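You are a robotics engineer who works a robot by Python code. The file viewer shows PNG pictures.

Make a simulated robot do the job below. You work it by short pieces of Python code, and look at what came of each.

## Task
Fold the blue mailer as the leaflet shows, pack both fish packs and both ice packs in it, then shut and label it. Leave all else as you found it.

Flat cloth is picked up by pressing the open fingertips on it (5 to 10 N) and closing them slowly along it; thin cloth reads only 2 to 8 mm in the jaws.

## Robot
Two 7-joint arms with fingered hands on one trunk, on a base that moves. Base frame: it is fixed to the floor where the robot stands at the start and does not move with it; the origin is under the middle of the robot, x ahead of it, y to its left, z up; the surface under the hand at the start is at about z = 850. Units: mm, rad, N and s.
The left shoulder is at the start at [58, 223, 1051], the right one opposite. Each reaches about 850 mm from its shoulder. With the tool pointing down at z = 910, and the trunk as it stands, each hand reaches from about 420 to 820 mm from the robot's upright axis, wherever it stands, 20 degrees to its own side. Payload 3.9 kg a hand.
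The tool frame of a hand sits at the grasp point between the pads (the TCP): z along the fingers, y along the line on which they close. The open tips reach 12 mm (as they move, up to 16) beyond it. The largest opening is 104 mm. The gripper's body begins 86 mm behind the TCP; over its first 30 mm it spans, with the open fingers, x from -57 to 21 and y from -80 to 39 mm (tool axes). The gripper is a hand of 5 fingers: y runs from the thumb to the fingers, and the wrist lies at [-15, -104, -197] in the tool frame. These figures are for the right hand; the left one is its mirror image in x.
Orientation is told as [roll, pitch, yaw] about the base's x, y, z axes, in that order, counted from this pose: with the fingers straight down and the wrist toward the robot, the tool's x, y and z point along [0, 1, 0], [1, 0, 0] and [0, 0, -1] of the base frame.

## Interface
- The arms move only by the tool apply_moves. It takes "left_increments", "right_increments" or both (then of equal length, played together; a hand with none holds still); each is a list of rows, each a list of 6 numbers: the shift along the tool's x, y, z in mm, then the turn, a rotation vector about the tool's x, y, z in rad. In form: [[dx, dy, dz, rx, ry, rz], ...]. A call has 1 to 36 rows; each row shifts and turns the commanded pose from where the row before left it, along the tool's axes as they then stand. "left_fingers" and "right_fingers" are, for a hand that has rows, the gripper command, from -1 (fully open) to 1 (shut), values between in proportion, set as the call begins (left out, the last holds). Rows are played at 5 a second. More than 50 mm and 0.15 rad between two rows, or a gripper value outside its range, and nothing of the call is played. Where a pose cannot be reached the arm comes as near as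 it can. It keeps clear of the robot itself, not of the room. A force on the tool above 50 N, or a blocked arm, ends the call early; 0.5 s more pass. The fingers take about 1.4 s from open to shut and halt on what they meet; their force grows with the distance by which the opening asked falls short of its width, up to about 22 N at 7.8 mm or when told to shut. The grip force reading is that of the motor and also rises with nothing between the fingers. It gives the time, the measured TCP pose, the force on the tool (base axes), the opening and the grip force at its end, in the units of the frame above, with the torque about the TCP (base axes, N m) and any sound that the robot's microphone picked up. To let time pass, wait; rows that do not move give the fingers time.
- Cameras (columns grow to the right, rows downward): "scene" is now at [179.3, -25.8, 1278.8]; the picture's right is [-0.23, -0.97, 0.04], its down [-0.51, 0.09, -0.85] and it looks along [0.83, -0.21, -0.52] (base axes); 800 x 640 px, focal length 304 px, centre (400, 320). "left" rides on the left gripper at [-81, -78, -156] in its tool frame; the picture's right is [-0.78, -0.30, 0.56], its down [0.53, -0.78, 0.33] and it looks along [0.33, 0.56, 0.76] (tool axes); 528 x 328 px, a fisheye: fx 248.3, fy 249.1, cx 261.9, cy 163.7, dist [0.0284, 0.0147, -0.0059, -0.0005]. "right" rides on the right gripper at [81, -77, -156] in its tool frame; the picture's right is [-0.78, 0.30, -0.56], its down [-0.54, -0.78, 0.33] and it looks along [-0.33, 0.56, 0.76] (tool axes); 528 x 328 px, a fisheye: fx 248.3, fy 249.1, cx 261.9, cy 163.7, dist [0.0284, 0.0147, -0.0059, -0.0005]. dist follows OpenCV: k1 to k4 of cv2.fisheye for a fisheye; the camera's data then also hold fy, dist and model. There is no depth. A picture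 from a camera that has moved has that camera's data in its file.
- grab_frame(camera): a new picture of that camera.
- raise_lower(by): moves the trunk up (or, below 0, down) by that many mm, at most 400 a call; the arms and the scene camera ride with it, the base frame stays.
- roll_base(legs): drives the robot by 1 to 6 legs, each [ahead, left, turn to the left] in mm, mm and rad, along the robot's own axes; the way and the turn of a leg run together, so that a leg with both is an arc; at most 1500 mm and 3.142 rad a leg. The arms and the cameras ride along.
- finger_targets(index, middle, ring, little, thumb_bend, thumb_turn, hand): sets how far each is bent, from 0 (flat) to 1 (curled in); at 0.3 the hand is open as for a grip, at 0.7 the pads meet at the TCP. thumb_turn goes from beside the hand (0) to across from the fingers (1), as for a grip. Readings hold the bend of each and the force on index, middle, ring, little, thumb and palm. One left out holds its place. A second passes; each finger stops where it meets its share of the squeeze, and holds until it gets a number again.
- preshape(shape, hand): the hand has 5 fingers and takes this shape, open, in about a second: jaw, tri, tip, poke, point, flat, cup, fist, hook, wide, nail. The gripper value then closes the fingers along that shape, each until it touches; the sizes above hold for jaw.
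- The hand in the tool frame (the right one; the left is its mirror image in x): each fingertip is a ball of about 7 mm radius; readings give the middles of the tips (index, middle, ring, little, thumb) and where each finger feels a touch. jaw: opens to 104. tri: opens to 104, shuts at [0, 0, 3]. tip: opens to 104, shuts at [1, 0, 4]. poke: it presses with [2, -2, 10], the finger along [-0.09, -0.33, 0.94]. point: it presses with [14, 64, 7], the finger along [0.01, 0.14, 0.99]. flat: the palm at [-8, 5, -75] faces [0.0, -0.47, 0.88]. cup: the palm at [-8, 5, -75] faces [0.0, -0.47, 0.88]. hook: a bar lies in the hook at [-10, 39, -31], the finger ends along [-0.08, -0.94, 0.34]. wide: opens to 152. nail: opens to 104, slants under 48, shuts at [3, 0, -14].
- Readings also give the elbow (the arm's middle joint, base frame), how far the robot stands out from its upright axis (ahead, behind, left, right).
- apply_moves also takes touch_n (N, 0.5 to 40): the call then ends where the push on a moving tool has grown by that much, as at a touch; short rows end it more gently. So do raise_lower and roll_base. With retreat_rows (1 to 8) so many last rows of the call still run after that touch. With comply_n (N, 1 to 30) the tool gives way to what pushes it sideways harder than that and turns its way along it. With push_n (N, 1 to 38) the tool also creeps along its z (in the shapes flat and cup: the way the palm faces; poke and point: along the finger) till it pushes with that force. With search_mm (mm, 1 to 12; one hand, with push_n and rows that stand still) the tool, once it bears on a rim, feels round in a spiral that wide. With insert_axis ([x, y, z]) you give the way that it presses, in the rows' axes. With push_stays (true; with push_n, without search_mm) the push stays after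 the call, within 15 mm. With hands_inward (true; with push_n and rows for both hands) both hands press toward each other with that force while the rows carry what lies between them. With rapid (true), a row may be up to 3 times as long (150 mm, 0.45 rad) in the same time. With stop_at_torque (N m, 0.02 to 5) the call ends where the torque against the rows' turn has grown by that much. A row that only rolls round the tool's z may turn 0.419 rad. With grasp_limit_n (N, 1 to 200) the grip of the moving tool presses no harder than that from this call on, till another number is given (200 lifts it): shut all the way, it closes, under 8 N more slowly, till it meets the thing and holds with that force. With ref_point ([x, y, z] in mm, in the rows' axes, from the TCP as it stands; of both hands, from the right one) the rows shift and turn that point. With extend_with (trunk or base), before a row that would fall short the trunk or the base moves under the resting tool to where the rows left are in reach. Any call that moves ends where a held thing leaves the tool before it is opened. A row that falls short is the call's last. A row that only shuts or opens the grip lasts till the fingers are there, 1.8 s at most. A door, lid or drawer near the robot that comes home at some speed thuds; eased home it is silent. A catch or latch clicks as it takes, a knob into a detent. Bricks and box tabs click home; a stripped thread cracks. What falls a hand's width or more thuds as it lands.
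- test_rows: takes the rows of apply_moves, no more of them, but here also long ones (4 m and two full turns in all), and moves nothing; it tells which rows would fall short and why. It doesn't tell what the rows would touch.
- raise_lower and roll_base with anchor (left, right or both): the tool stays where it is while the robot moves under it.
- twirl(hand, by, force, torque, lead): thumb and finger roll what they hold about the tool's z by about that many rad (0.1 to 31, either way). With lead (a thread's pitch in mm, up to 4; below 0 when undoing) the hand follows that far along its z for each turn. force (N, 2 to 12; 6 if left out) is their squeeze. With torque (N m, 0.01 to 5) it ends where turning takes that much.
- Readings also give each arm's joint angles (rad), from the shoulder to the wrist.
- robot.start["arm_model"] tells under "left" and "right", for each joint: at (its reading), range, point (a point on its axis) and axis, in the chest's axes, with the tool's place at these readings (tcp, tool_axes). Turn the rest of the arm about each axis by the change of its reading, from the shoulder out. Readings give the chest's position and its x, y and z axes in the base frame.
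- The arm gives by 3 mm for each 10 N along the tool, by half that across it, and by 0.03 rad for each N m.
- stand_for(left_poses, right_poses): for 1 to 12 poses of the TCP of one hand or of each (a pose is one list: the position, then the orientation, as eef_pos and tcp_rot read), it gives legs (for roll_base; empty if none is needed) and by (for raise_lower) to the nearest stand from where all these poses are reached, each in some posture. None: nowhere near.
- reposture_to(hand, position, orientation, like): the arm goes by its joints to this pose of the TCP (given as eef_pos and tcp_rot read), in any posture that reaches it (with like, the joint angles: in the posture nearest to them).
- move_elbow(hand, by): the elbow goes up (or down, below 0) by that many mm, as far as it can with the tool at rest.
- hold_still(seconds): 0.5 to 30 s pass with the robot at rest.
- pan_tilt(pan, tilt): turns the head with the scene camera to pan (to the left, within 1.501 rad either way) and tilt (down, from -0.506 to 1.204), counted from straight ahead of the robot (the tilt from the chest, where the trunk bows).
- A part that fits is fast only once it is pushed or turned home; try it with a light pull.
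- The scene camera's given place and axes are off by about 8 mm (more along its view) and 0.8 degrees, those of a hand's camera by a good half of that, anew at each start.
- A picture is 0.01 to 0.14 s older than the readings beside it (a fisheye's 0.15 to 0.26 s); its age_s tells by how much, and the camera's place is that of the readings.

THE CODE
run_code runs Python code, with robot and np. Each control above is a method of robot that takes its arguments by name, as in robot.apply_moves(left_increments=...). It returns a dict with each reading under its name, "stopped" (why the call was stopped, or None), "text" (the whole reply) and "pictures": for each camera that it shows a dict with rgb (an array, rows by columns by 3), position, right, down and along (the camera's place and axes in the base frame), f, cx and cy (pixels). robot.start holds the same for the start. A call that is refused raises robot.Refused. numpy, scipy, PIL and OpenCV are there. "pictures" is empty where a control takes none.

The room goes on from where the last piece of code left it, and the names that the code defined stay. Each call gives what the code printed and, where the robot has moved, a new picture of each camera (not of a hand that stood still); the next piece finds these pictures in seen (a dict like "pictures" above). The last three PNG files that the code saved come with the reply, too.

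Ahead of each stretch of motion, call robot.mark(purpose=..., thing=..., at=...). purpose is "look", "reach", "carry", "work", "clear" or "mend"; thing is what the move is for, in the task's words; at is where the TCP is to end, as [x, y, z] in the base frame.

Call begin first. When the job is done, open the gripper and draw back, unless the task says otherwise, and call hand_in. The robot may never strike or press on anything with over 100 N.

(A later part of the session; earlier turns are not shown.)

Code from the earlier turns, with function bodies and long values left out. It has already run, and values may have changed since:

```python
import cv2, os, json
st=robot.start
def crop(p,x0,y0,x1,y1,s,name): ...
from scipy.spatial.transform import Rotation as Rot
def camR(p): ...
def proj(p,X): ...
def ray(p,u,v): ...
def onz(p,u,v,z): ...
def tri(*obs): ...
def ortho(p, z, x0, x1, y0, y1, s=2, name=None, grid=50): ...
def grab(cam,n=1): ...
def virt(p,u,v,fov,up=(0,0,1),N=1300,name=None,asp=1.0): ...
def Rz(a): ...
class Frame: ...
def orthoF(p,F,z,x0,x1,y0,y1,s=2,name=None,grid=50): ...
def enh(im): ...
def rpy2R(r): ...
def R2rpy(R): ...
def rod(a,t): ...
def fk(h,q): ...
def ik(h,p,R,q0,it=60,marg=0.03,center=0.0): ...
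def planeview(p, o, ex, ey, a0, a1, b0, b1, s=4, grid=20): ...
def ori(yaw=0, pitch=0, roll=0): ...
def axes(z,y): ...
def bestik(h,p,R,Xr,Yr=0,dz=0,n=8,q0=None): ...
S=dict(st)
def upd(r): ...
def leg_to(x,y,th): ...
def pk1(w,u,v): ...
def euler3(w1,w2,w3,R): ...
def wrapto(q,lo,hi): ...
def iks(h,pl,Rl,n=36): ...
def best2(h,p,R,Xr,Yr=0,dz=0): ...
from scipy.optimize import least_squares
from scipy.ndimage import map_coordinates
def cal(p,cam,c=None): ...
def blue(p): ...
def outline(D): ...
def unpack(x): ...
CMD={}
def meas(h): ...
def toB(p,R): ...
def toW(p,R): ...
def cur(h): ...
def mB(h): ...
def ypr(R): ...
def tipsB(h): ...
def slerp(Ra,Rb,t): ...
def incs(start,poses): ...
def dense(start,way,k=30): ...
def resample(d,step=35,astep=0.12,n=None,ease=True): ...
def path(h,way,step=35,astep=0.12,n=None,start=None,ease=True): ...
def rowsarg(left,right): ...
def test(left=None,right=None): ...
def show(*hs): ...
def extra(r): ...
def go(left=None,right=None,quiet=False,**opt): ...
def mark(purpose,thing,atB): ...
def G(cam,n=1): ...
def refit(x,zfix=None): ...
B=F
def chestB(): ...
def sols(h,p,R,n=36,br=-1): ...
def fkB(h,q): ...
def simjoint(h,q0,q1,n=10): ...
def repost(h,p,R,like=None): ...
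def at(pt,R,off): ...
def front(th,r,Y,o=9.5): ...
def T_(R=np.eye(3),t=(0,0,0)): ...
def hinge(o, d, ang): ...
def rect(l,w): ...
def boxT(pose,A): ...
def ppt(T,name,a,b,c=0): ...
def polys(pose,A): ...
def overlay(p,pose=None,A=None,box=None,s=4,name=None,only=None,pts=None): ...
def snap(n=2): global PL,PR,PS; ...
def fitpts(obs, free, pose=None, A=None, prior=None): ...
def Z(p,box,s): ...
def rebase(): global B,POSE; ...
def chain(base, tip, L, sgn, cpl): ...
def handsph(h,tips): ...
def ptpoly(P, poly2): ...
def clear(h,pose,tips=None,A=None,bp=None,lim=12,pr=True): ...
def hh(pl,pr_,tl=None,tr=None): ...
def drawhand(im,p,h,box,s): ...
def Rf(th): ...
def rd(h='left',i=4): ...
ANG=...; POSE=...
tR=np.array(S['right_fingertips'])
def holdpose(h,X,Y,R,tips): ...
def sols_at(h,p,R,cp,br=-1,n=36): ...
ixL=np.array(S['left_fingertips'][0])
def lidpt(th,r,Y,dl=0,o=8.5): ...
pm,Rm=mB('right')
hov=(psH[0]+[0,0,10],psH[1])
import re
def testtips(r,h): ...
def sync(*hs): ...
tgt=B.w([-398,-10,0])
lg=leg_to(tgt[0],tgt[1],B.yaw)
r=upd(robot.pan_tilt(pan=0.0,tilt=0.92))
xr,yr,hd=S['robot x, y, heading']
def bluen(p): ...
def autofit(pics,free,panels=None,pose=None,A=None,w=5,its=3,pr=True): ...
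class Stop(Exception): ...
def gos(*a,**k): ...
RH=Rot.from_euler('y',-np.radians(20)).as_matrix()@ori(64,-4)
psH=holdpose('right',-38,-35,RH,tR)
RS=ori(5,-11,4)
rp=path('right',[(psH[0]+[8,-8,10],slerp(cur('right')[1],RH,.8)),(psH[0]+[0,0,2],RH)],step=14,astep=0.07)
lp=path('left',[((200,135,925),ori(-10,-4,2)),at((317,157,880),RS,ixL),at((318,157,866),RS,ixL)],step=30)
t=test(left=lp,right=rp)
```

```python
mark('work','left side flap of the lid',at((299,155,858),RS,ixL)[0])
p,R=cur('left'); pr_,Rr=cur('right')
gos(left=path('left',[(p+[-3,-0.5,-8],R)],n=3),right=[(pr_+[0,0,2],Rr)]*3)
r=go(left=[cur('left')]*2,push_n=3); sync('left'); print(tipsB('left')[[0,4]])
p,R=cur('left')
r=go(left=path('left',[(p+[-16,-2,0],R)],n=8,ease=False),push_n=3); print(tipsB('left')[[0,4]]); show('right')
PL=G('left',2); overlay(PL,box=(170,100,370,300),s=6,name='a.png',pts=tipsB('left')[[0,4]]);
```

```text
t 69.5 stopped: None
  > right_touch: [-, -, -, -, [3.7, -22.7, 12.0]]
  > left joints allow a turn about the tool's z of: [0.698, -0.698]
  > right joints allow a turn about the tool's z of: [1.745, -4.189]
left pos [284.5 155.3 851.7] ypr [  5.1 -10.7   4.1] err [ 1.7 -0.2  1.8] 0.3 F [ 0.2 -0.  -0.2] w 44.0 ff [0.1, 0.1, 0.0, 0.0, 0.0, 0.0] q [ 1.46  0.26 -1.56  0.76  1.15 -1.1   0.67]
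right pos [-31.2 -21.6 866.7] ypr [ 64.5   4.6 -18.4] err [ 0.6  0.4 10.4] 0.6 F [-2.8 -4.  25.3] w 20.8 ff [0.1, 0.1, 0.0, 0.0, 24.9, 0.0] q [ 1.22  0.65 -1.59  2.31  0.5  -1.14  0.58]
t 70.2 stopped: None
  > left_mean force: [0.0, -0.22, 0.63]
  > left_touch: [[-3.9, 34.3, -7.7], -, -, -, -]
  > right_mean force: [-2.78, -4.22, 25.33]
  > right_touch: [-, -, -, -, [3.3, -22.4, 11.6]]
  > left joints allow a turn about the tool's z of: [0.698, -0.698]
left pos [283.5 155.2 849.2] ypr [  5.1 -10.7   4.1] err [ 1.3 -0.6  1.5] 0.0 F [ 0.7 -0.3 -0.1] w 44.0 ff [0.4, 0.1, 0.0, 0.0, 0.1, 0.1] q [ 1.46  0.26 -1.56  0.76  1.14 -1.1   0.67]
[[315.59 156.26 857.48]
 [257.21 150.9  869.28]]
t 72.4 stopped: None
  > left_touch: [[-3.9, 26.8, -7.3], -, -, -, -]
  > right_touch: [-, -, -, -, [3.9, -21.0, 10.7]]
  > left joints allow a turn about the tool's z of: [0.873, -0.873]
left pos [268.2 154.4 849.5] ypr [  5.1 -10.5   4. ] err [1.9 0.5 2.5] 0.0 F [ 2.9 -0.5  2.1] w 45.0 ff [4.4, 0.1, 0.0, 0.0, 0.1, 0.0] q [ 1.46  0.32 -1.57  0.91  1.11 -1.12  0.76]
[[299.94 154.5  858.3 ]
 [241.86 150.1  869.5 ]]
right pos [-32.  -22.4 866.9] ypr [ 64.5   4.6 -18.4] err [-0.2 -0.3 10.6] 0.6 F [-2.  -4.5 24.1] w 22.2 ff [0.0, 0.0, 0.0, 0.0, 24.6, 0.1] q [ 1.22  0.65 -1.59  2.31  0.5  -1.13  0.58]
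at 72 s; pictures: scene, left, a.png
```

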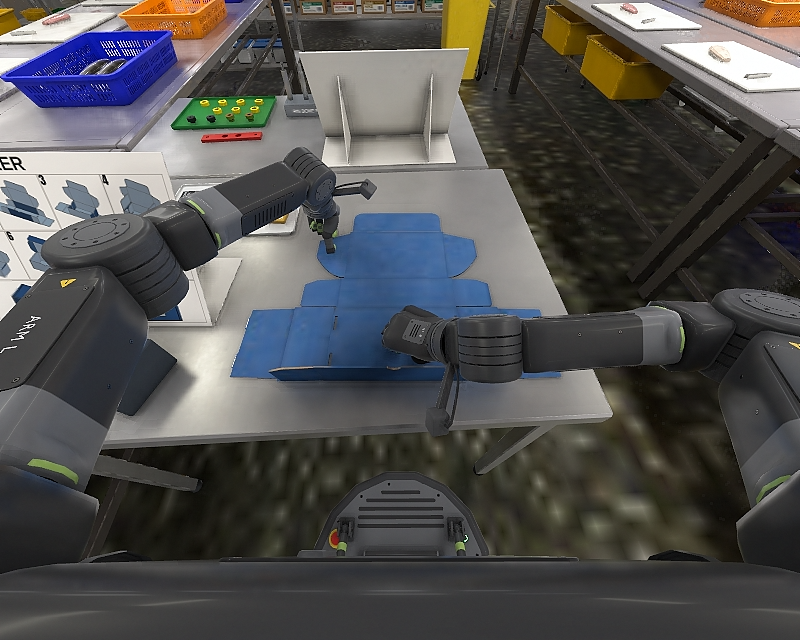

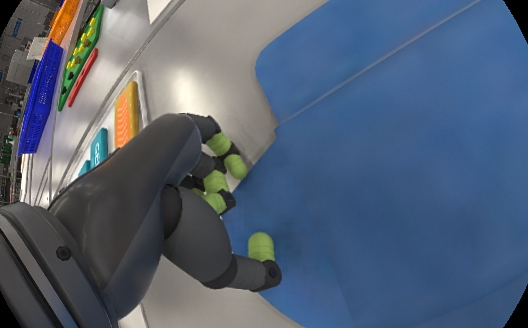

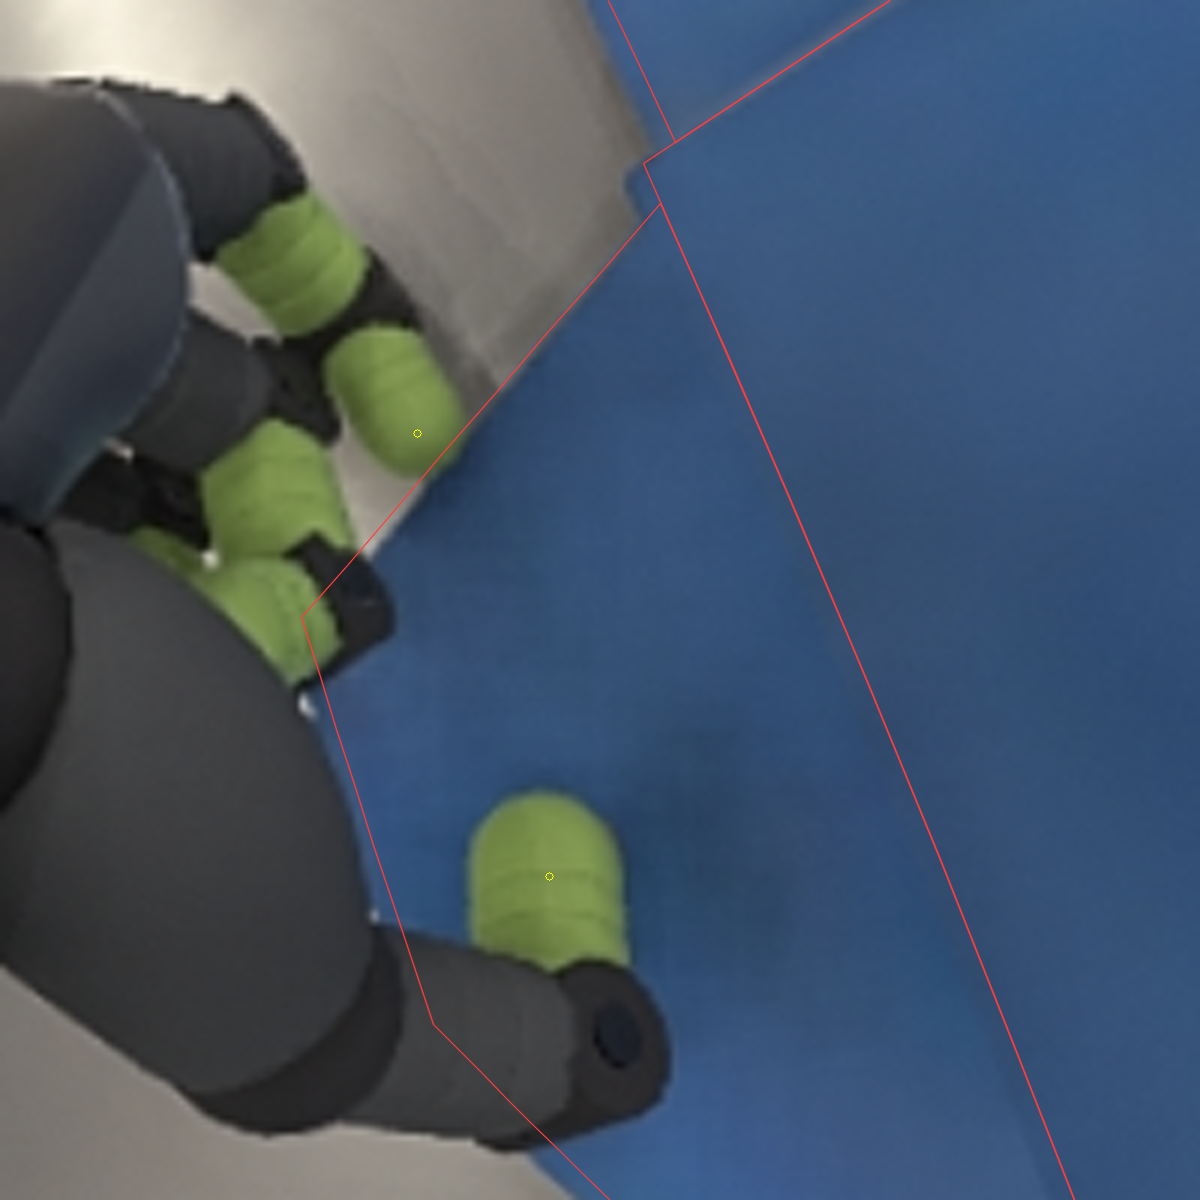

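```python
sync('left'); mark('mend','left side flap of the lid',at((308,156,860),ori(12,3,0),ixL)[0])
r=upd(robot.finger_targets(hand='left',thumb_turn=0.3,thumb_bend=0.45)); print(S['left_fingertips'],S['left_bend']); sync('left')
RS=ori(12,3,0)
gos(left=path('left',[at((307,156,860),ori(8,-6,2),ixL),at((309,156,859.5),RS,ixL)],step=4,astep=.06)); print(tipsB('left')[[0,4]])
r=go(left=[cur('left')]*3,push_n=3); sync('left'); print(tipsB('left')[[0,4]])
```

```text
[[-0.4, 29.9, -11.7], [9.5, -4.1, -47.5], [25.3, -6.9, -55.0], [37.6, -7.6, -61.3], [-11.6, -26.7, -7.8]] [0.6, 0.93, 0.95, 0.96, 0.39, 1.0]
t 74.9 stopped: stopped in row 4 (left hand): the held thing left the tool; the commanded pose is now the measured one
  > right_touch: [-, -, -, -, [8.6, -21.3, 11.8]]
  > left joints allow a turn about the tool's z of: [0.873, -0.873]
  > stopped in row 4 (left hand): the held thing left the tool; the commanded pose is now the measured one
left pos [273.7 154.7 849.2] ypr [ 6.3 -8.6  2.7] err [ 2.4  0.9 -1.2] 0.0 F [ 0.   0.4 -0.3] w 52.8 ff [0.0, 0.0, 0.1, 0.0, 0.0, 0.0] q [ 1.45  0.34 -1.57  0.94  1.08 -1.1   0.82]
Traceback (most recent call last):
  File "code38", line 5, in <module>
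    gos(left=path('left',[at((307,156,860),ori(8,-6,2),ixL),at((309,156,859.5),RS,ixL)],step=4,astep=.06)); print(tipsB('left')[[0,4]])
    ~~~^^^^^^^^^^^^^^^^^^^^^^^^^^^^^^^^^^^^^^^^^^^^^^^^^^^^^^^^^^^^^^^^^^^^^^^^^^^^^^^^^^^^^^^^^^^^^^^^^^^
  File "code36", line 6, in gos
    if r['stopped']: raise Stop(r['stopped'])
                     ^^^^^^^^^^^^^^^^^^^^^^^^
Stop: stopped in row 4 (left hand): the held thing left the tool; the commanded pose is now the measured one
at 75 s; pictures: scene, left
```

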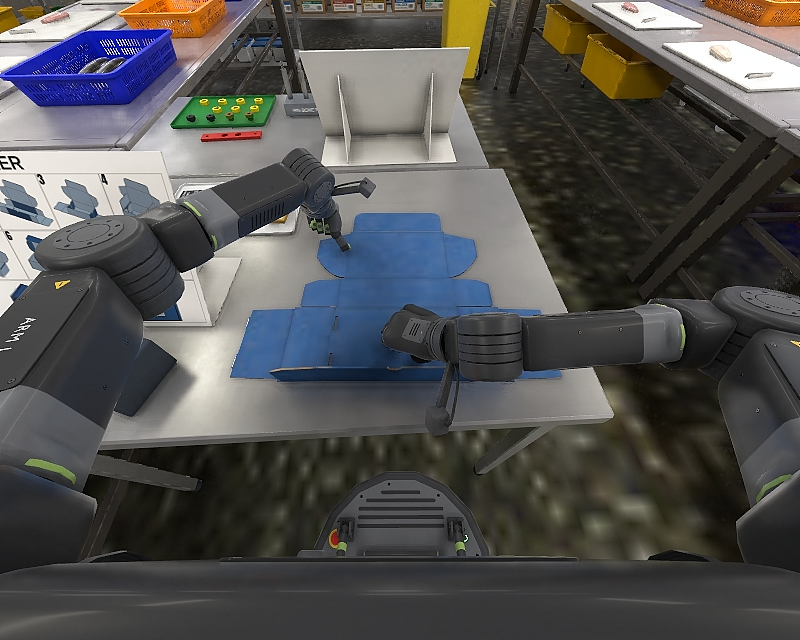

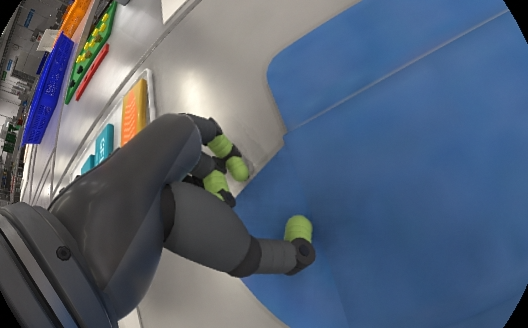

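```python
r=upd(robot.hold_still(seconds=0.5)); print(S['left_fingertips'],S['left_bend']); print(tipsB('left')); show()
snap(); overlay(PL,box=(150,100,370,300),s=5,name='a.png',pts=tipsB('left'));
```

```text
[[-0.5, 27.6, -13.3], [9.5, -4.1, -47.5], [25.3, -6.9, -55.0], [37.6, -7.6, -61.3], [-45.5, -32.3, -15.0]] [0.62, 0.93, 0.95, 0.96, 0.38, 0.74]
[[301.55 156.35 860.06]
 [274.4  161.74 898.89]
 [271.12 176.9  907.46]
 [270.1  188.84 914.37]
 [247.51 105.07 868.2 ]]
left pos [272.4 154.3 850.9] ypr [ 6.3 -8.3  2.8] err [1.1 0.5 0.5] 0.4 F [ 0.2 -0.5 -0.3] w 60.2 ff [0.1, 0.1, 0.0, 0.1, 0.1, 0.0] q [ 1.45  0.34 -1.57  0.94  1.08 -1.1   0.82]
right pos [-31.5 -22.3 869.2] ypr [ 64.6   4.4 -18.5] err [ 0.3 -0.2 12.9] 0.8 F [-2.1 -1.   5.7] w 18.9 ff [0.1, 0.0, 0.1, 0.0, 6.2, 0.1] q [ 1.22  0.65 -1.58  2.31  0.51 -1.14  0.58]
at 75 s; pictures: scene, left, a.png
```

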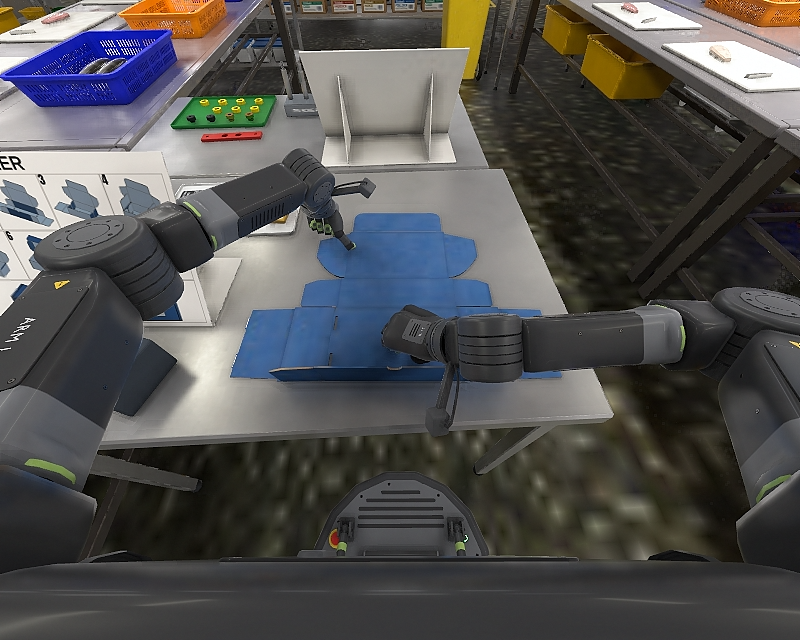

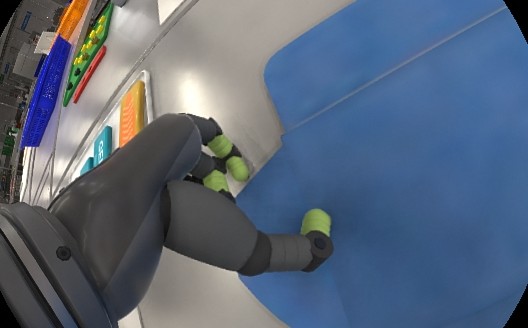

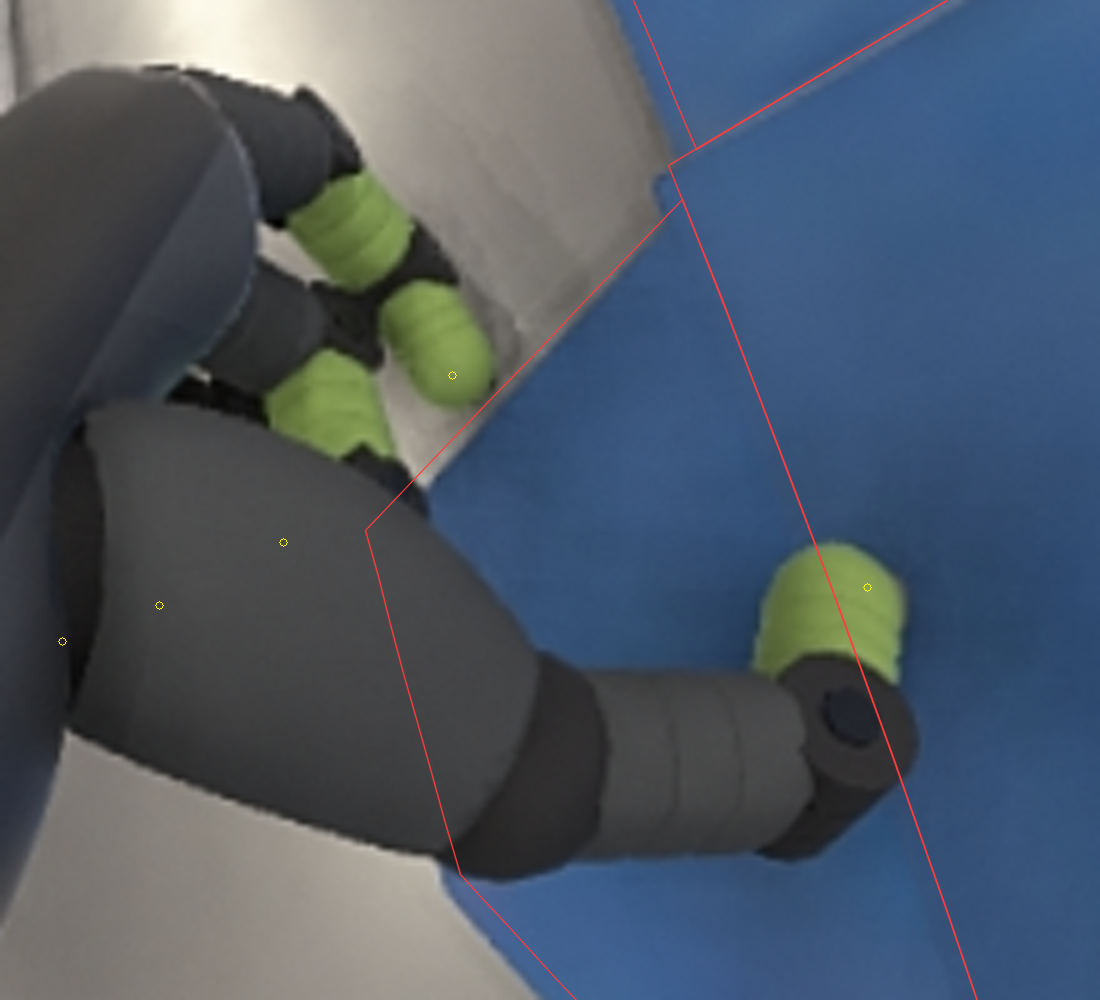

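```python
def go(left=None,right=None,quiet=False,**opt):
    kw,fin=rowsarg(left,right); r=upd(robot.apply_moves(**kw,**opt))
    for h in fin: CMD[h]=toW(*fin[h])
    if r['stopped']: sync()
    elif 'push_n' in opt or 'comply_n' in opt: sync(*fin)
    if not quiet:
        print('t',r['clock'],'stopped:',r['stopped']); extra(r); show(*fin)
    return r
def extra(r):
    for l in r['text'].split('\n'):
        k=l.split(':')[0]
        if k not in st and not l.startswith('at ') and 'joints allow' not in l and not l.startswith('stopped'): print('  >',l)
sync(); show('right')
mark('work','base of the blue mailer',psH[0])
gos(right=path('right',[(psH[0]+[0,0,-7],RH)],n=5)+[(psH[0]+[0,0,-7],RH)]*2)
print(S['left_fingertips'],S['left_bend']); print(tipsB('left'))
```

```text
right pos [-31.5 -22.3 869.2] ypr [ 64.6   4.4 -18.5] err [-0.2 -0.7  3. ] 0.0 F [-2.1 -1.   5.7] w 18.9 ff [0.1, 0.0, 0.1, 0.0, 6.2, 0.1] q [ 1.22  0.65 -1.58  2.31  0.51 -1.14  0.58]
t 77.4 stopped: None
  > left_mean force: [-0.04, 0.07, -0.12]
  > right_mean force: [-5.34, 1.5, 18.96]
  > right_touch: [-, -, -, -, [1.6, -19.5, 12.1]]
right pos [-33.5 -20.9 866.8] ypr [ 64.2   4.9 -18.2] err [-1.7  1.2  9.5] 0.3 F [-5.9 -0.1 20.4] w 22.8 ff [0.0, 0.0, 0.0, 0.1, 20.3, 0.0] q [ 1.21  0.64 -1.58  2.31  0.49 -1.14  0.59]
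[[-0.5, 27.6, -13.3], [9.5, -4.1, -47.5], [25.3, -6.9, -55.0], [37.6, -7.6, -61.3], [-81.7, -20.4, -45.7]] [0.62, 0.93, 0.95, 0.96, 0.43, 0.32]
[[301.9  156.29 859.96]
 [274.73 161.76 898.78]
 [271.46 176.93 907.31]
 [270.43 188.88 914.2 ]
 [267.85  69.42 895.19]]
at 77 s; pictures: scene, right, left
```

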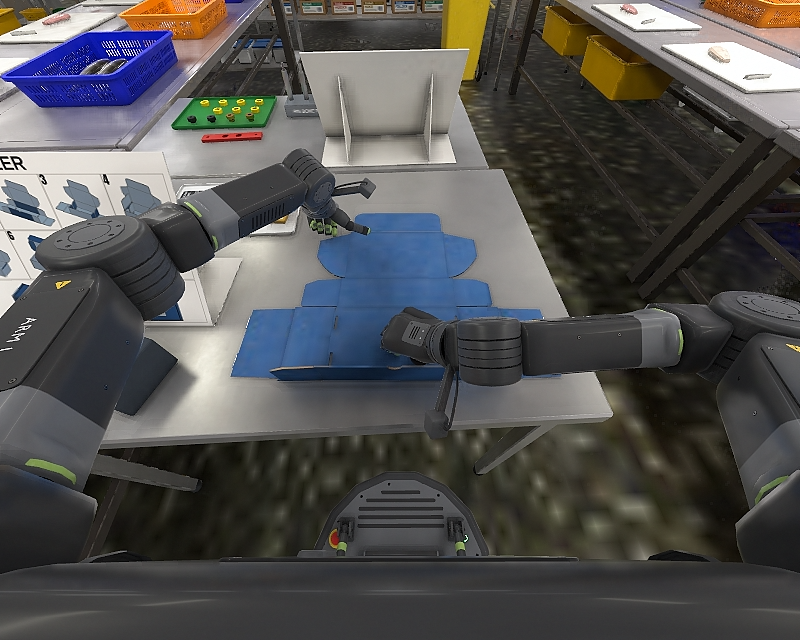

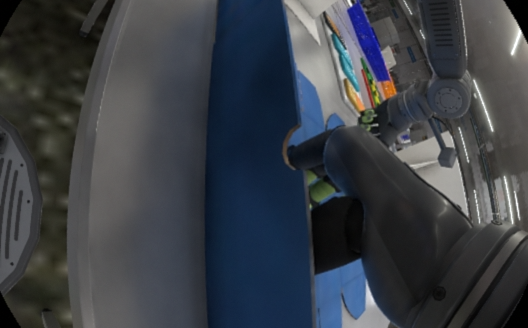

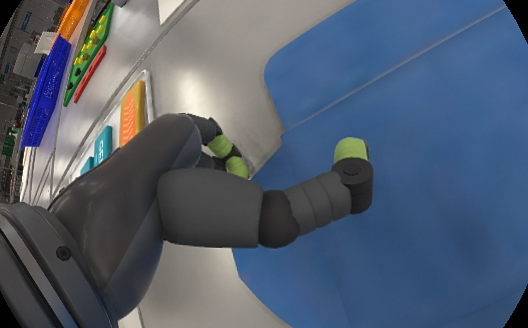

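```python
ixL=np.array(S['left_fingertips'][0]); RS=ori(12,3,0)
mark('work','left side flap of the lid',at((294,154,858),RS,ixL)[0])
gos(left=path('left',[at((305,156,860),ori(9,-3,1),ixL),at((307,156,859),RS,ixL)],step=4,astep=.07)); print(tipsB('left')[0])
r=go(left=[cur('left')]*3,push_n=3); print(tipsB('left')[0])
p,R=cur('left')
r=go(left=path('left',[(p+[-12,-2,0],R)],n=7,ease=False),push_n=3); print(tipsB('left')[0],S['left_fingertips'][0]); show('right')
PL=G('left',2); overlay(PL,box=(170,80,370,280),s=6,name='a.png',pts=tipsB('left')[[0,4]]);
```

```text
t 78.8 stopped: None
  > right_touch: [-, -, -, -, [3.6, -21.6, 11.9]]
left pos [280.5 152.6 845.2] ypr [12.1  2.8  0.1] err [-0.1  1.7  0.9] 0.3 F [ 0.2 -1.   0.1] w 84.9 ff [0.0, 0.0, 0.0, 0.0, 0.0, 0.0] q [ 1.42  0.4  -1.6   1.11  0.8  -1.03  1.18]
[306.93 157.74 859.81]
t 79.7 stopped: None
  > left_mean force: [0.26, 0.04, 1.33]
  > left_touch: [[-4.9, 24.8, -6.2], -, -, -, -]
  > right_mean force: [-2.69, 1.53, 20.35]
  > right_touch: [-, -, -, -, [3.6, -20.8, 11.5]]
left pos [280.9 151.4 841.6] ypr [12.   2.9  0.2] err [0.2 0.3 1. ] 0.0 F [ 1.4 -0.3  2.1] w 84.6 ff [2.9, 0.1, 0.0, 0.0, 0.0, 0.0] q [ 1.41  0.4  -1.6   1.11  0.8  -1.03  1.18]
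[307.28 156.41 856.26]
t 81.7 stopped: None
  > left_touch: [[-3.0, 26.8, -7.3], -, -, -, -]
  > right_touch: [-, -, -, -, [2.8, -20.9, 12.1]]
left pos [271.  150.1 842.1] ypr [12.   2.9  0.1] err [2.  0.6 1.1] 0.0 F [2.7 0.2 3.6] w 85.6 ff [4.3, 0.1, 0.0, 0.0, 0.0, 0.0] q [ 1.41  0.42 -1.6   1.18  0.78 -1.05  1.21]
[299.01 154.71 856.94] [-1.3, 29.1, -13.4]
right pos [-33.3 -18.5 867.4] ypr [ 64.3   4.9 -18.4] err [-1.6  3.6 10.1] 0.4 F [-2.9  0.9 19.9] w 20.6 ff [0.0, 0.0, 0.0, 0.0, 19.9, 0.1] q [ 1.21  0.64 -1.58  2.31  0.49 -1.14  0.59]
at 82 s; pictures: scene, left, a.png
```

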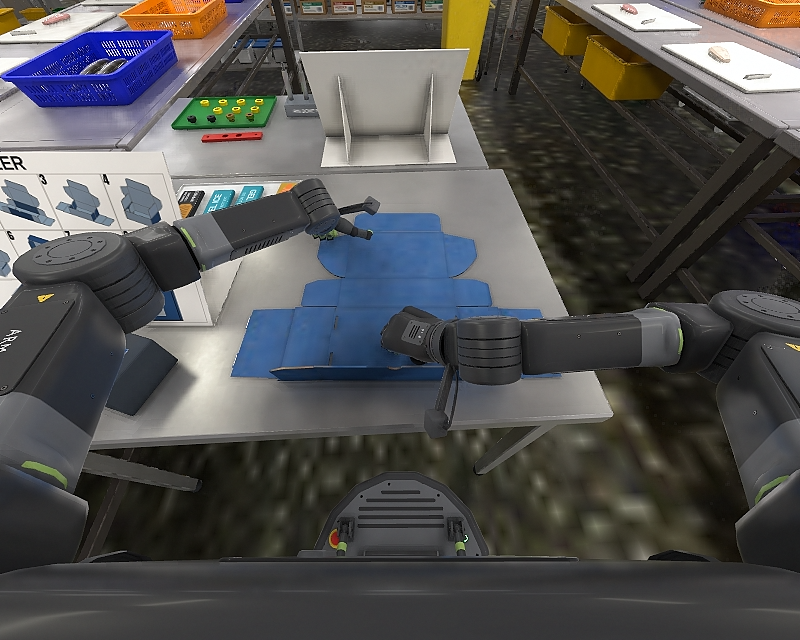

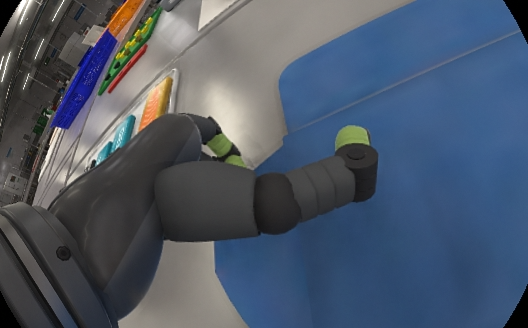

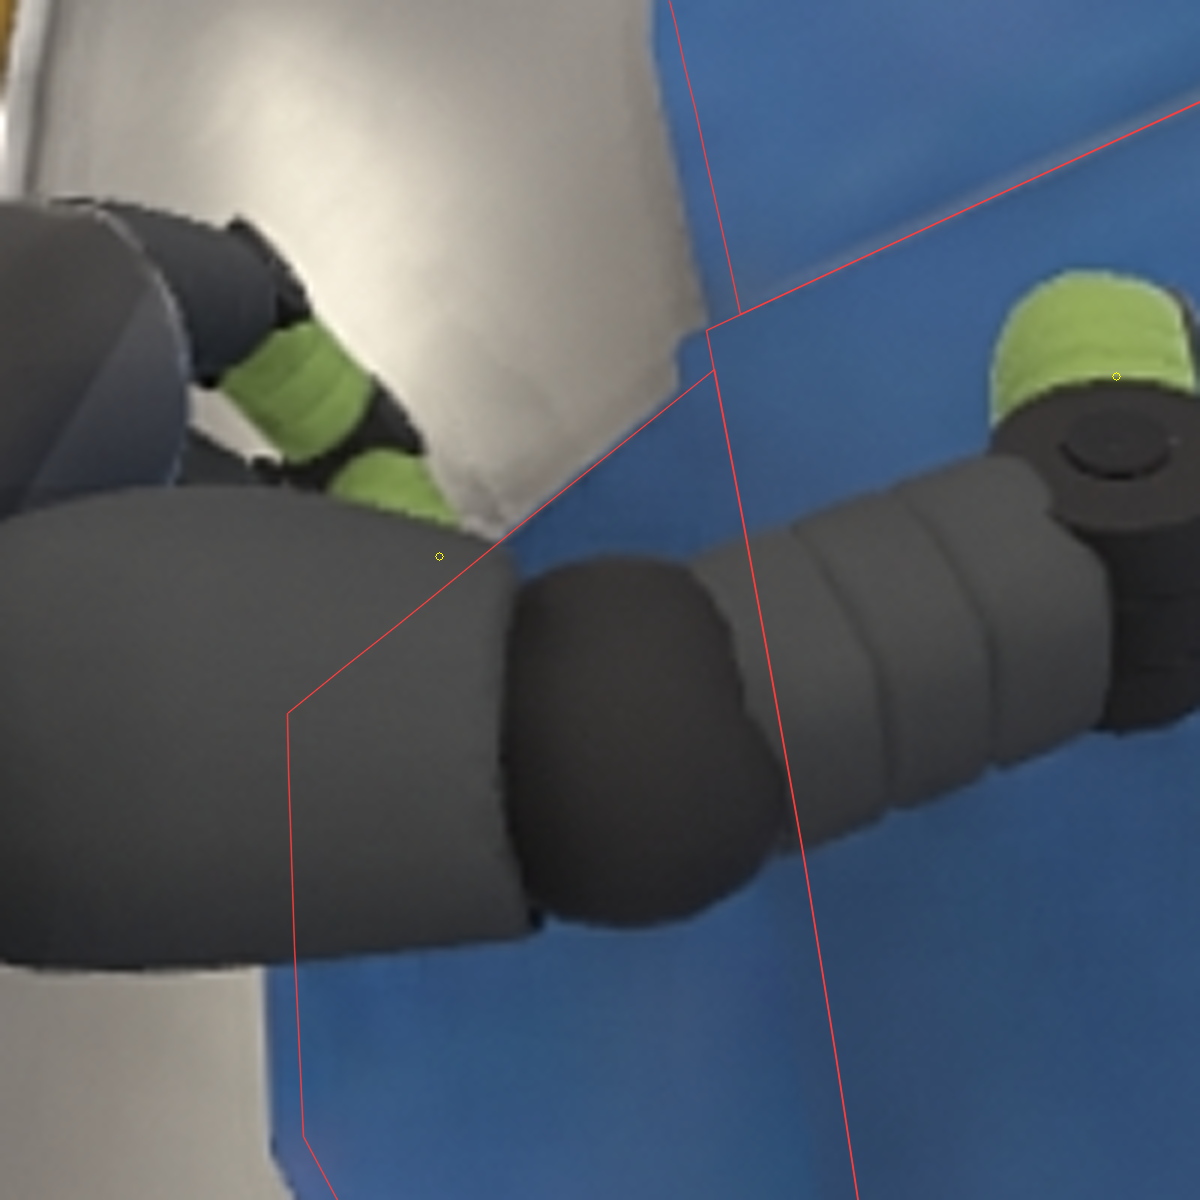

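```python
p,R=cur('left')
r=go(left=path('left',[(p+[-6,-1,0],R)],n=5,ease=False),push_n=3); print(tipsB('left')[0],S['left_fingertips'][0]); show('right')
PL=G('left',2); overlay(PL,box=(170,80,370,280),s=6,name='a.png',pts=tipsB('left')[[0,4]]);
```

```text
t 83.0 stopped: None
  > left_touch: [[-1.1, 29.9, -7.5], -, -, -, -]
  > right_touch: [-, -, -, -, [3.2, -22.0, 11.6]]
left pos [265.7 150.1 843.6] ypr [12.   3.2  0.1] err [2.8 1.5 2.4] 0.0 F [5.8 0.4 3.6] w 87.8 ff [6.6, 0.1, 0.0, 0.0, 0.0, 0.0] q [ 1.41  0.44 -1.6   1.21  0.77 -1.07  1.23]
[297.54 156.9  858.61] [0.1, 33.3, -13.2]
right pos [-33.2 -18.4 867.3] ypr [ 64.3   4.9 -18.4] err [-1.5  3.6 10. ] 0.4 F [-4.   1.  21.2] w 20.8 ff [0.1, 0.0, 0.0, 0.0, 21.1, 0.0] q [ 1.21  0.64 -1.58  2.31  0.49 -1.14  0.59]
at 83 s; pictures: scene, left, a.png
```

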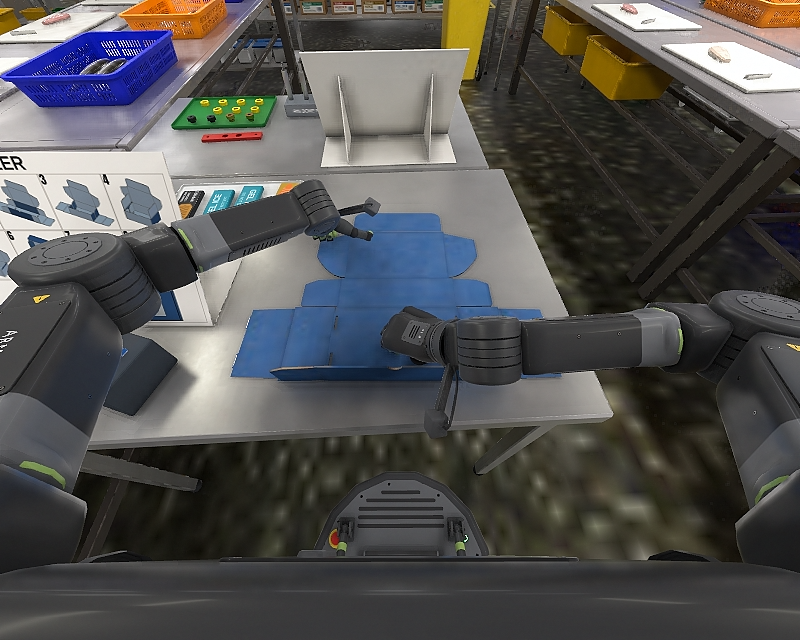

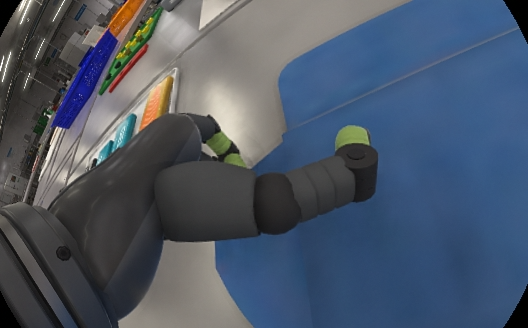

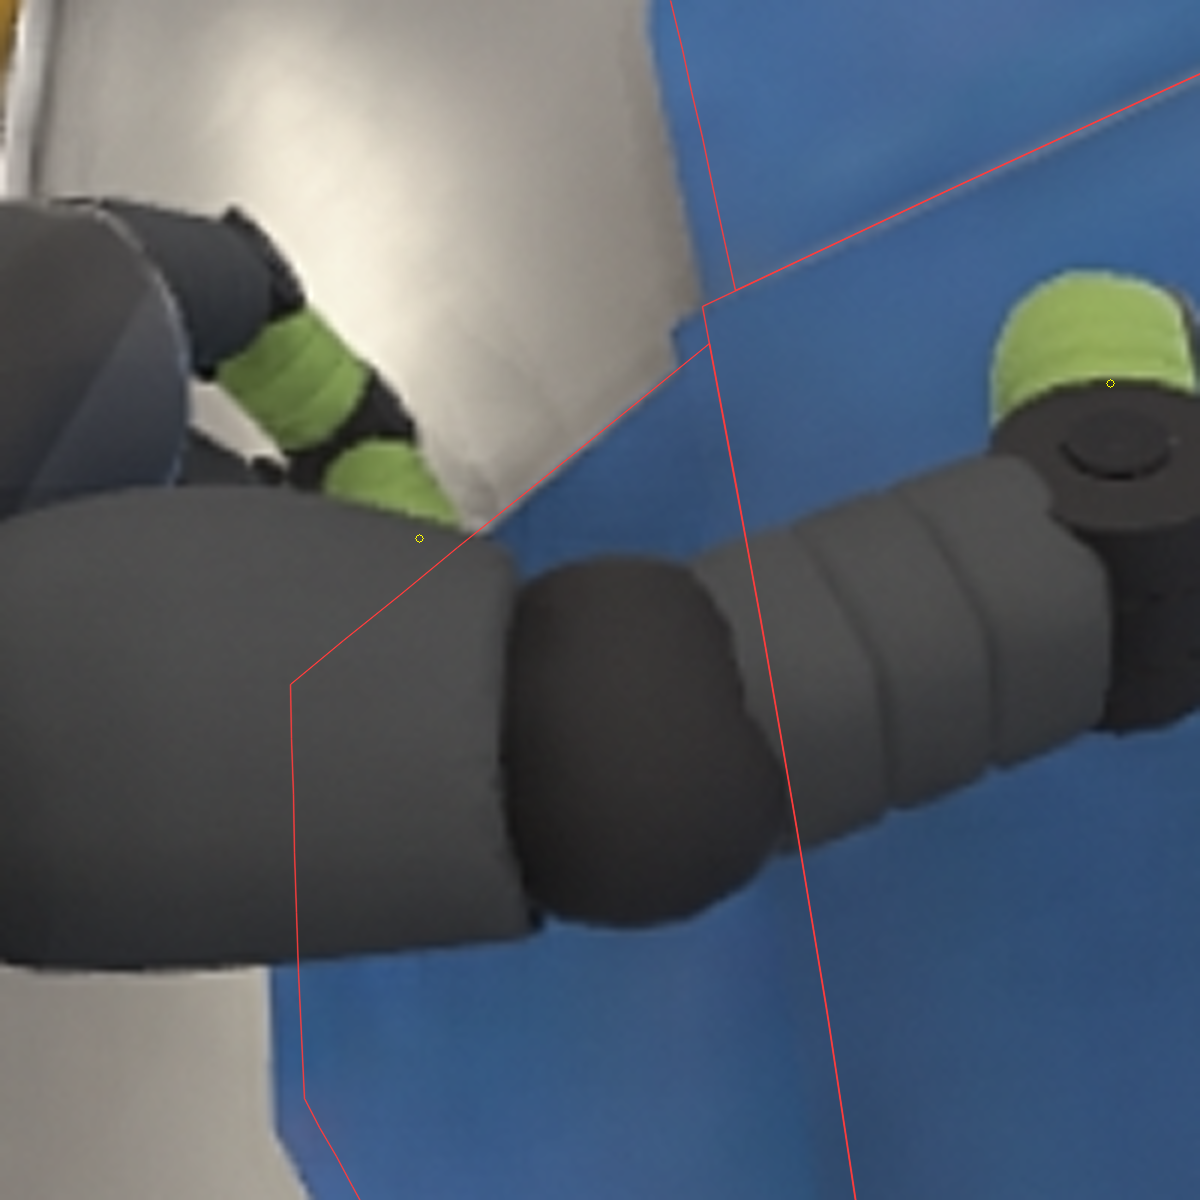

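```python
ZT=849.4
def jawtips(h,w):
    a=np.array([[6,7,4],[-11,7,4],[-27,8,0],[-42,10,-12],[0,-8,3]],float); b=np.array([[6,59,3],[-11,59,4],[-28,60,0],[-43,57,-19],[0,-60,2]],float)
    t=a+(b-a)*w/104; return t*([1,1,1] if h=='right' else [-1,1,1])
RP=ori(0,0,28); pP=np.array([-89.5,62,914.])
sync()
pr_,Rr=cur('right')
rp=path('right',[(psH[0]+[3,0,15],RH),((-45,0,930),slerp(RH,RP,.35)),((-75,30,962),slerp(RH,RP,.8)),(pP+[0,-14,36],RP),(pP,RP)],step=22,astep=.12)
for i,ps in enumerate(rp):
    o=clear('right',ps,tips=jawtips('right',min(50,20+12*i)),pr=False,lim=4)
    if o: print(i,{k:round(v) for k,v in o.items()})
pl,Rl=cur('left'); lp=path('left',[at((309,157,860),ori(12,-3,0),ixL)],n=3)
test(right=rp,left=lp);
```

```text
0 {('base', 'index3'): 4, ('base', 'thumb3'): 2}
5 {('front', 'thumb2'): 1, ('front', 'thumb3'): 1}
6 {('front', 'thumb3'): -1}
7 {('front', 'thumb3'): -2}
every row is in reach
left fingertips at the last pose, as now bent (base frame): [[980.0, -216.0, 860.0], [946.0, -202.0, 896.0], [946.0, -186.0, 904.0], [947.0, -175.0, 910.0], [918.0, -290.0, 896.0]]
right fingertips at the last pose, as now bent (base frame): [[587.0, -165.0, 914.0], [582.0, -179.0, 906.0], [577.0, -194.0, 902.0], [572.0, -213.0, 905.0], [552.0, -158.0, 912.0]]
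at 83 s; pictures: scene
```

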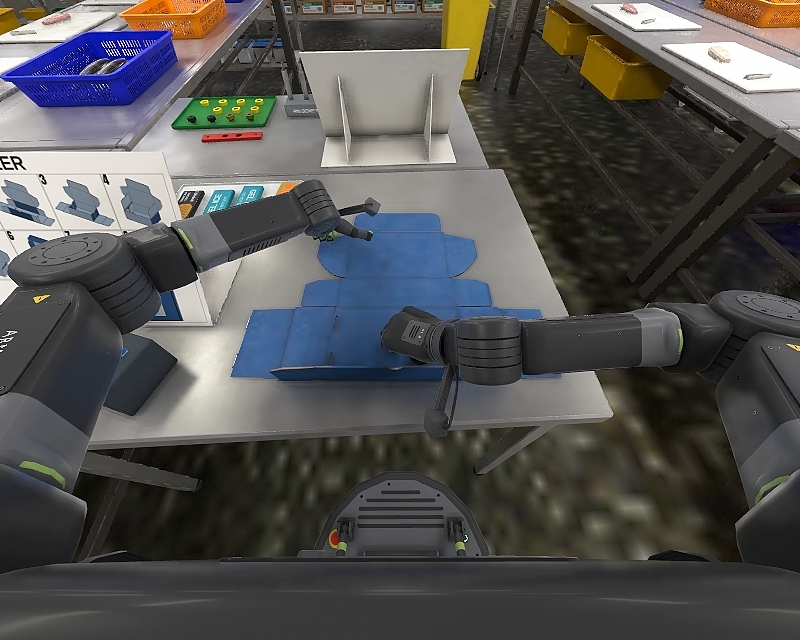

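```python
rp=path('right',[(psH[0]+[4,0,15],RH),((-25,-8,935),slerp(RH,RP,.25)),((-50,15,966),slerp(RH,RP,.6)),(pP+[0,-16,44],RP),(pP+[0,-6,14],RP),(pP,RP)],step=24,astep=.125)
for i,ps in enumerate(rp):
    o=clear('right',ps,tips=jawtips('right',min(45,20+12*i)),pr=False,lim=5)
    if o: print(i,{k:round(v) for k,v in o.items()})
mark('reach','front wall of the blue mailer',pP)
gos(left=lp); 
gos(right=rp,right_fingers=0.15)
print(tipsB('right'),tipsB('left')[0])
snap(); overlay(PR,s=3,name='a.png',pts=tipsB('right'));
```

```text
0 {('base', 'index3'): 5, ('base', 'thumb3'): 3}
t 84.2 stopped: None
  > right_touch: [-, -, -, -, [3.2, -21.0, 12.3]]
left pos [280.6 151.8 848.5] ypr [11.9 -3.3  0.2] err [-0.7  0.2  0.3] 0.4 F [-0.2 -0.2  0.1] w 84.9 ff [0.0, 0.0, 0.0, 0.0, 0.0, 0.0] q [ 1.42  0.35 -1.56  0.99  0.95 -1.07  1.02]
t 87.5 stopped: None
right pos [-88.6  62.6 914. ] ypr [-0.1 -0.6 28.3] err [0.9 0.6 0. ] 0.7 F [-0.3  1.1  0.4] w 42.7 ff [0.0, 0.0, 0.0, 0.1, 0.1, 0.0] q [ 0.97  0.32 -1.38  2.4   0.33 -1.72  1.87]
[[ -58.85   69.89  912.82]
 [ -59.95   54.71  904.32]
 [ -58.71   38.98  900.83]
 [ -57.59   19.1   904.19]
 [-119.18   63.54  910.6 ]] [309.8  159.42 857.5 ]
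at 88 s; pictures: scene, right, left, a.png
```

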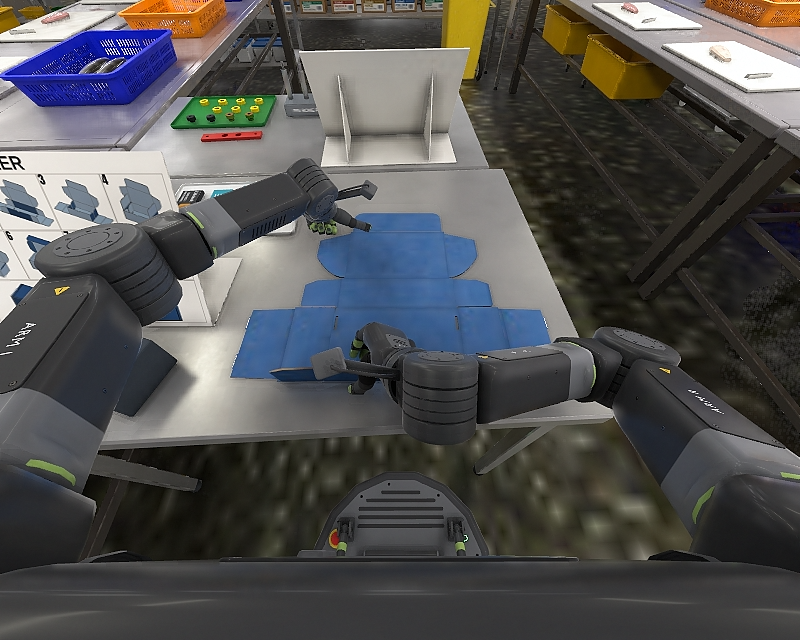

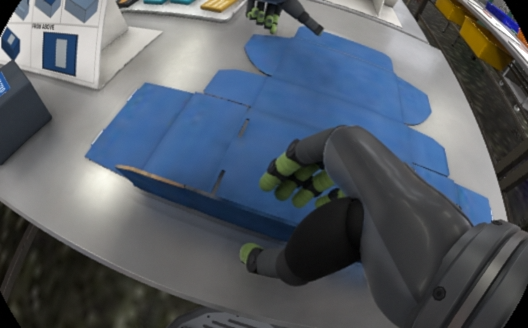

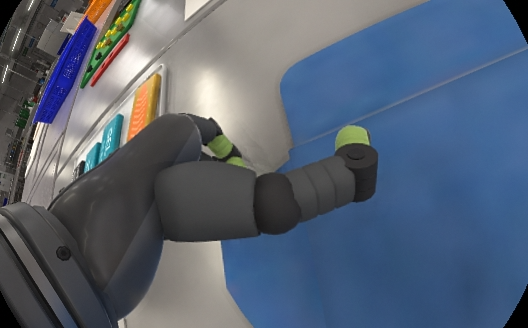

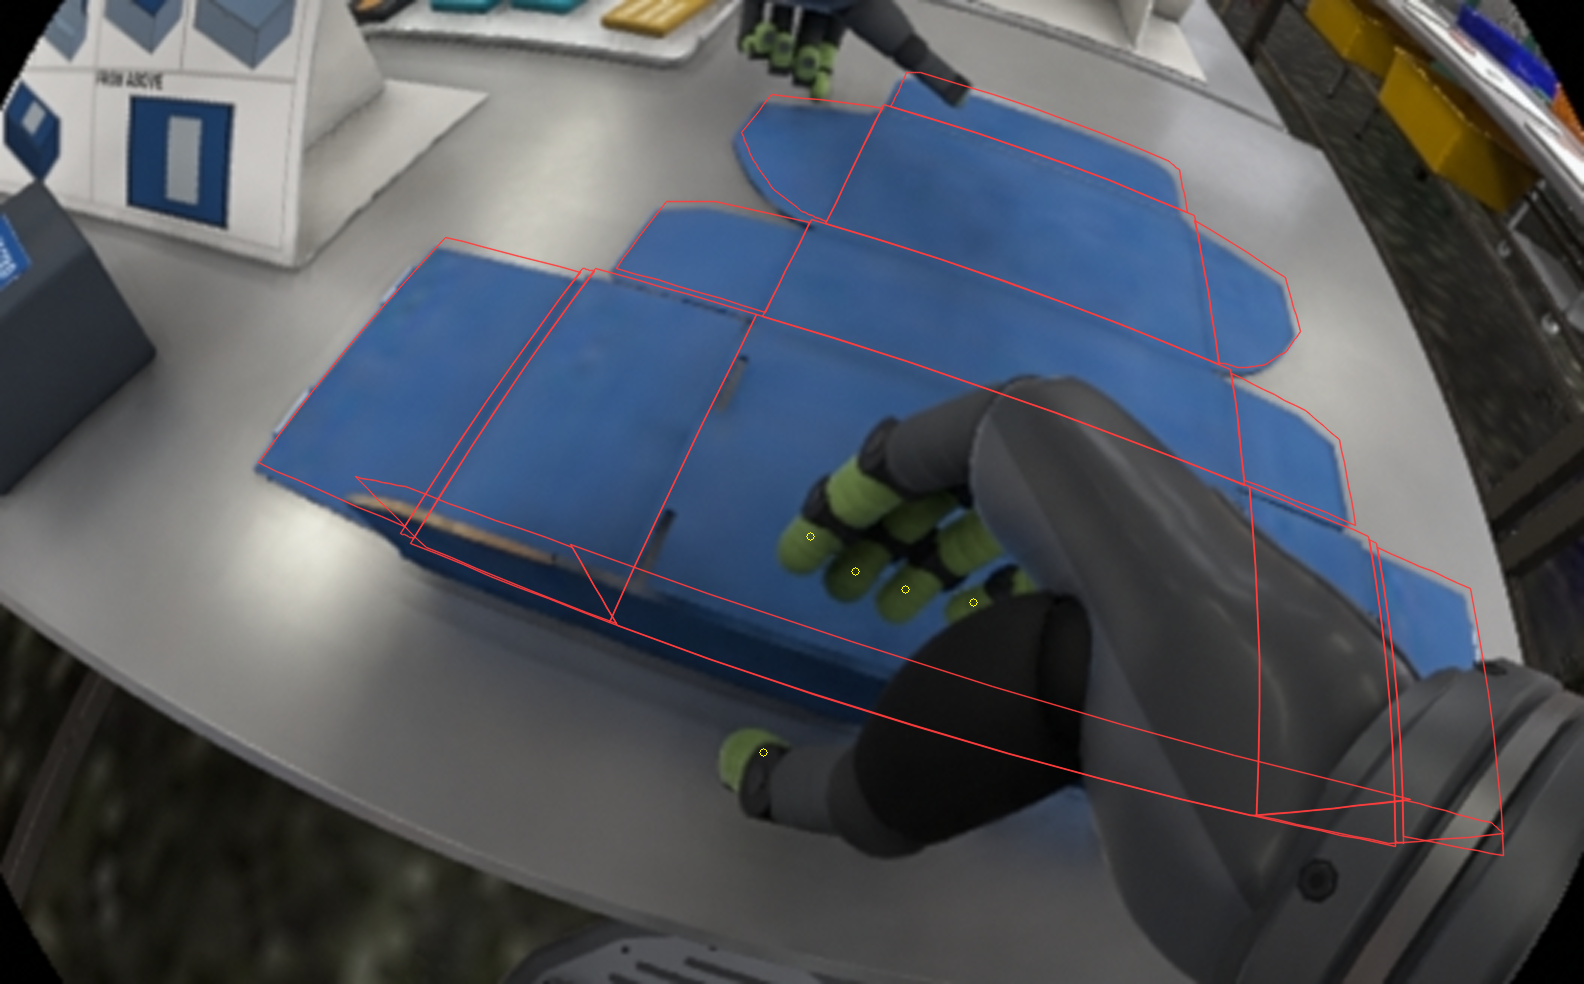

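```python
def rotabout(ps,o,ax,deg):
    Q=Rot.from_rotvec(np.array(ax,float)/np.linalg.norm(ax)*np.radians(deg)).as_matrix(); o=np.array(o,float); return (o+Q@(ps[0]-o),Q@ps[1])
p,R=cur('right'); g0=(p+[-2,0,0],R)
mark('work','front wall of the blue mailer',rotabout(g0,(75,-294,850),(.856,.517,0),5.5)[0])
gos(right=path('right',[g0],n=2)+[g0]*3,right_fingers=1.0,grasp_limit_n=10)
gos(right=path('right',[rotabout(g0,(75,-294,850),(.856,.517,0),a) for a in (2,4,5.5)],step=8))
snap(); show('left'); print(tipsB('left')[0])
crop(PR,200,0,360,90,9,'a.png'); overlay(PL,box=(150,60,400,300),s=5,name='b.png',pts=tipsB('left')[[0,4]]);
```

```text
t 89.2 stopped: None
  > left_mean force: [-0.08, 0.07, 0.05]
  > right_mean force: [0.0, -0.08, 0.16]
  > right_touch: [[4.6, -2.1, 6.0], [-11.4, 0.2, 6.1], [-27.4, 1.2, 1.8], -, [0.1, -6.5, 2.4]]
right pos [-90.5  63.  913.1] ypr [-0.1 -0.5 28.3] err [ 1.   1.  -0.9] 0.6 F [1.7 0.3 0.2] w 0.0 ff [0.8, 0.5, 1.5, 0.0, 2.2, 0.0] q [ 0.97  0.32 -1.38  2.4   0.32 -1.72  1.87]
t 90.8 stopped: None
  > right_touch: [[6.5, -0.6, 5.3], [-9.9, -1.0, 4.2], [-27.5, -1.0, 0.8], [-42.9, -2.4, -11.3], [-0.1, -4.7, 2.3]]
right pos [-85.5  55.3 951.7] ypr [ 0.  -3.  32.8] err [1.9 0.1 0.5] 0.2 F [0.4 0.6 0. ] w 0.0 ff [7.5, 0.9, 1.1, 1.6, 10.8, 0.0] q [ 1.    0.36 -1.24  2.44  0.48 -1.7   1.88]
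left pos [282.1 153.9 846.5] ypr [12.  -3.3  0.2] err [ 0.9  2.3 -1.7] 0.4 F [-1.3 -0.   0.3] w 84.5 ff [0.0, 0.1, 0.1, 0.0, 0.1, 0.0] q [ 1.43  0.36 -1.56  1.    0.95 -1.07  1.02]
[309.83 159.18 857.71]
at 91 s; pictures: scene, right, a.png, b.png
```

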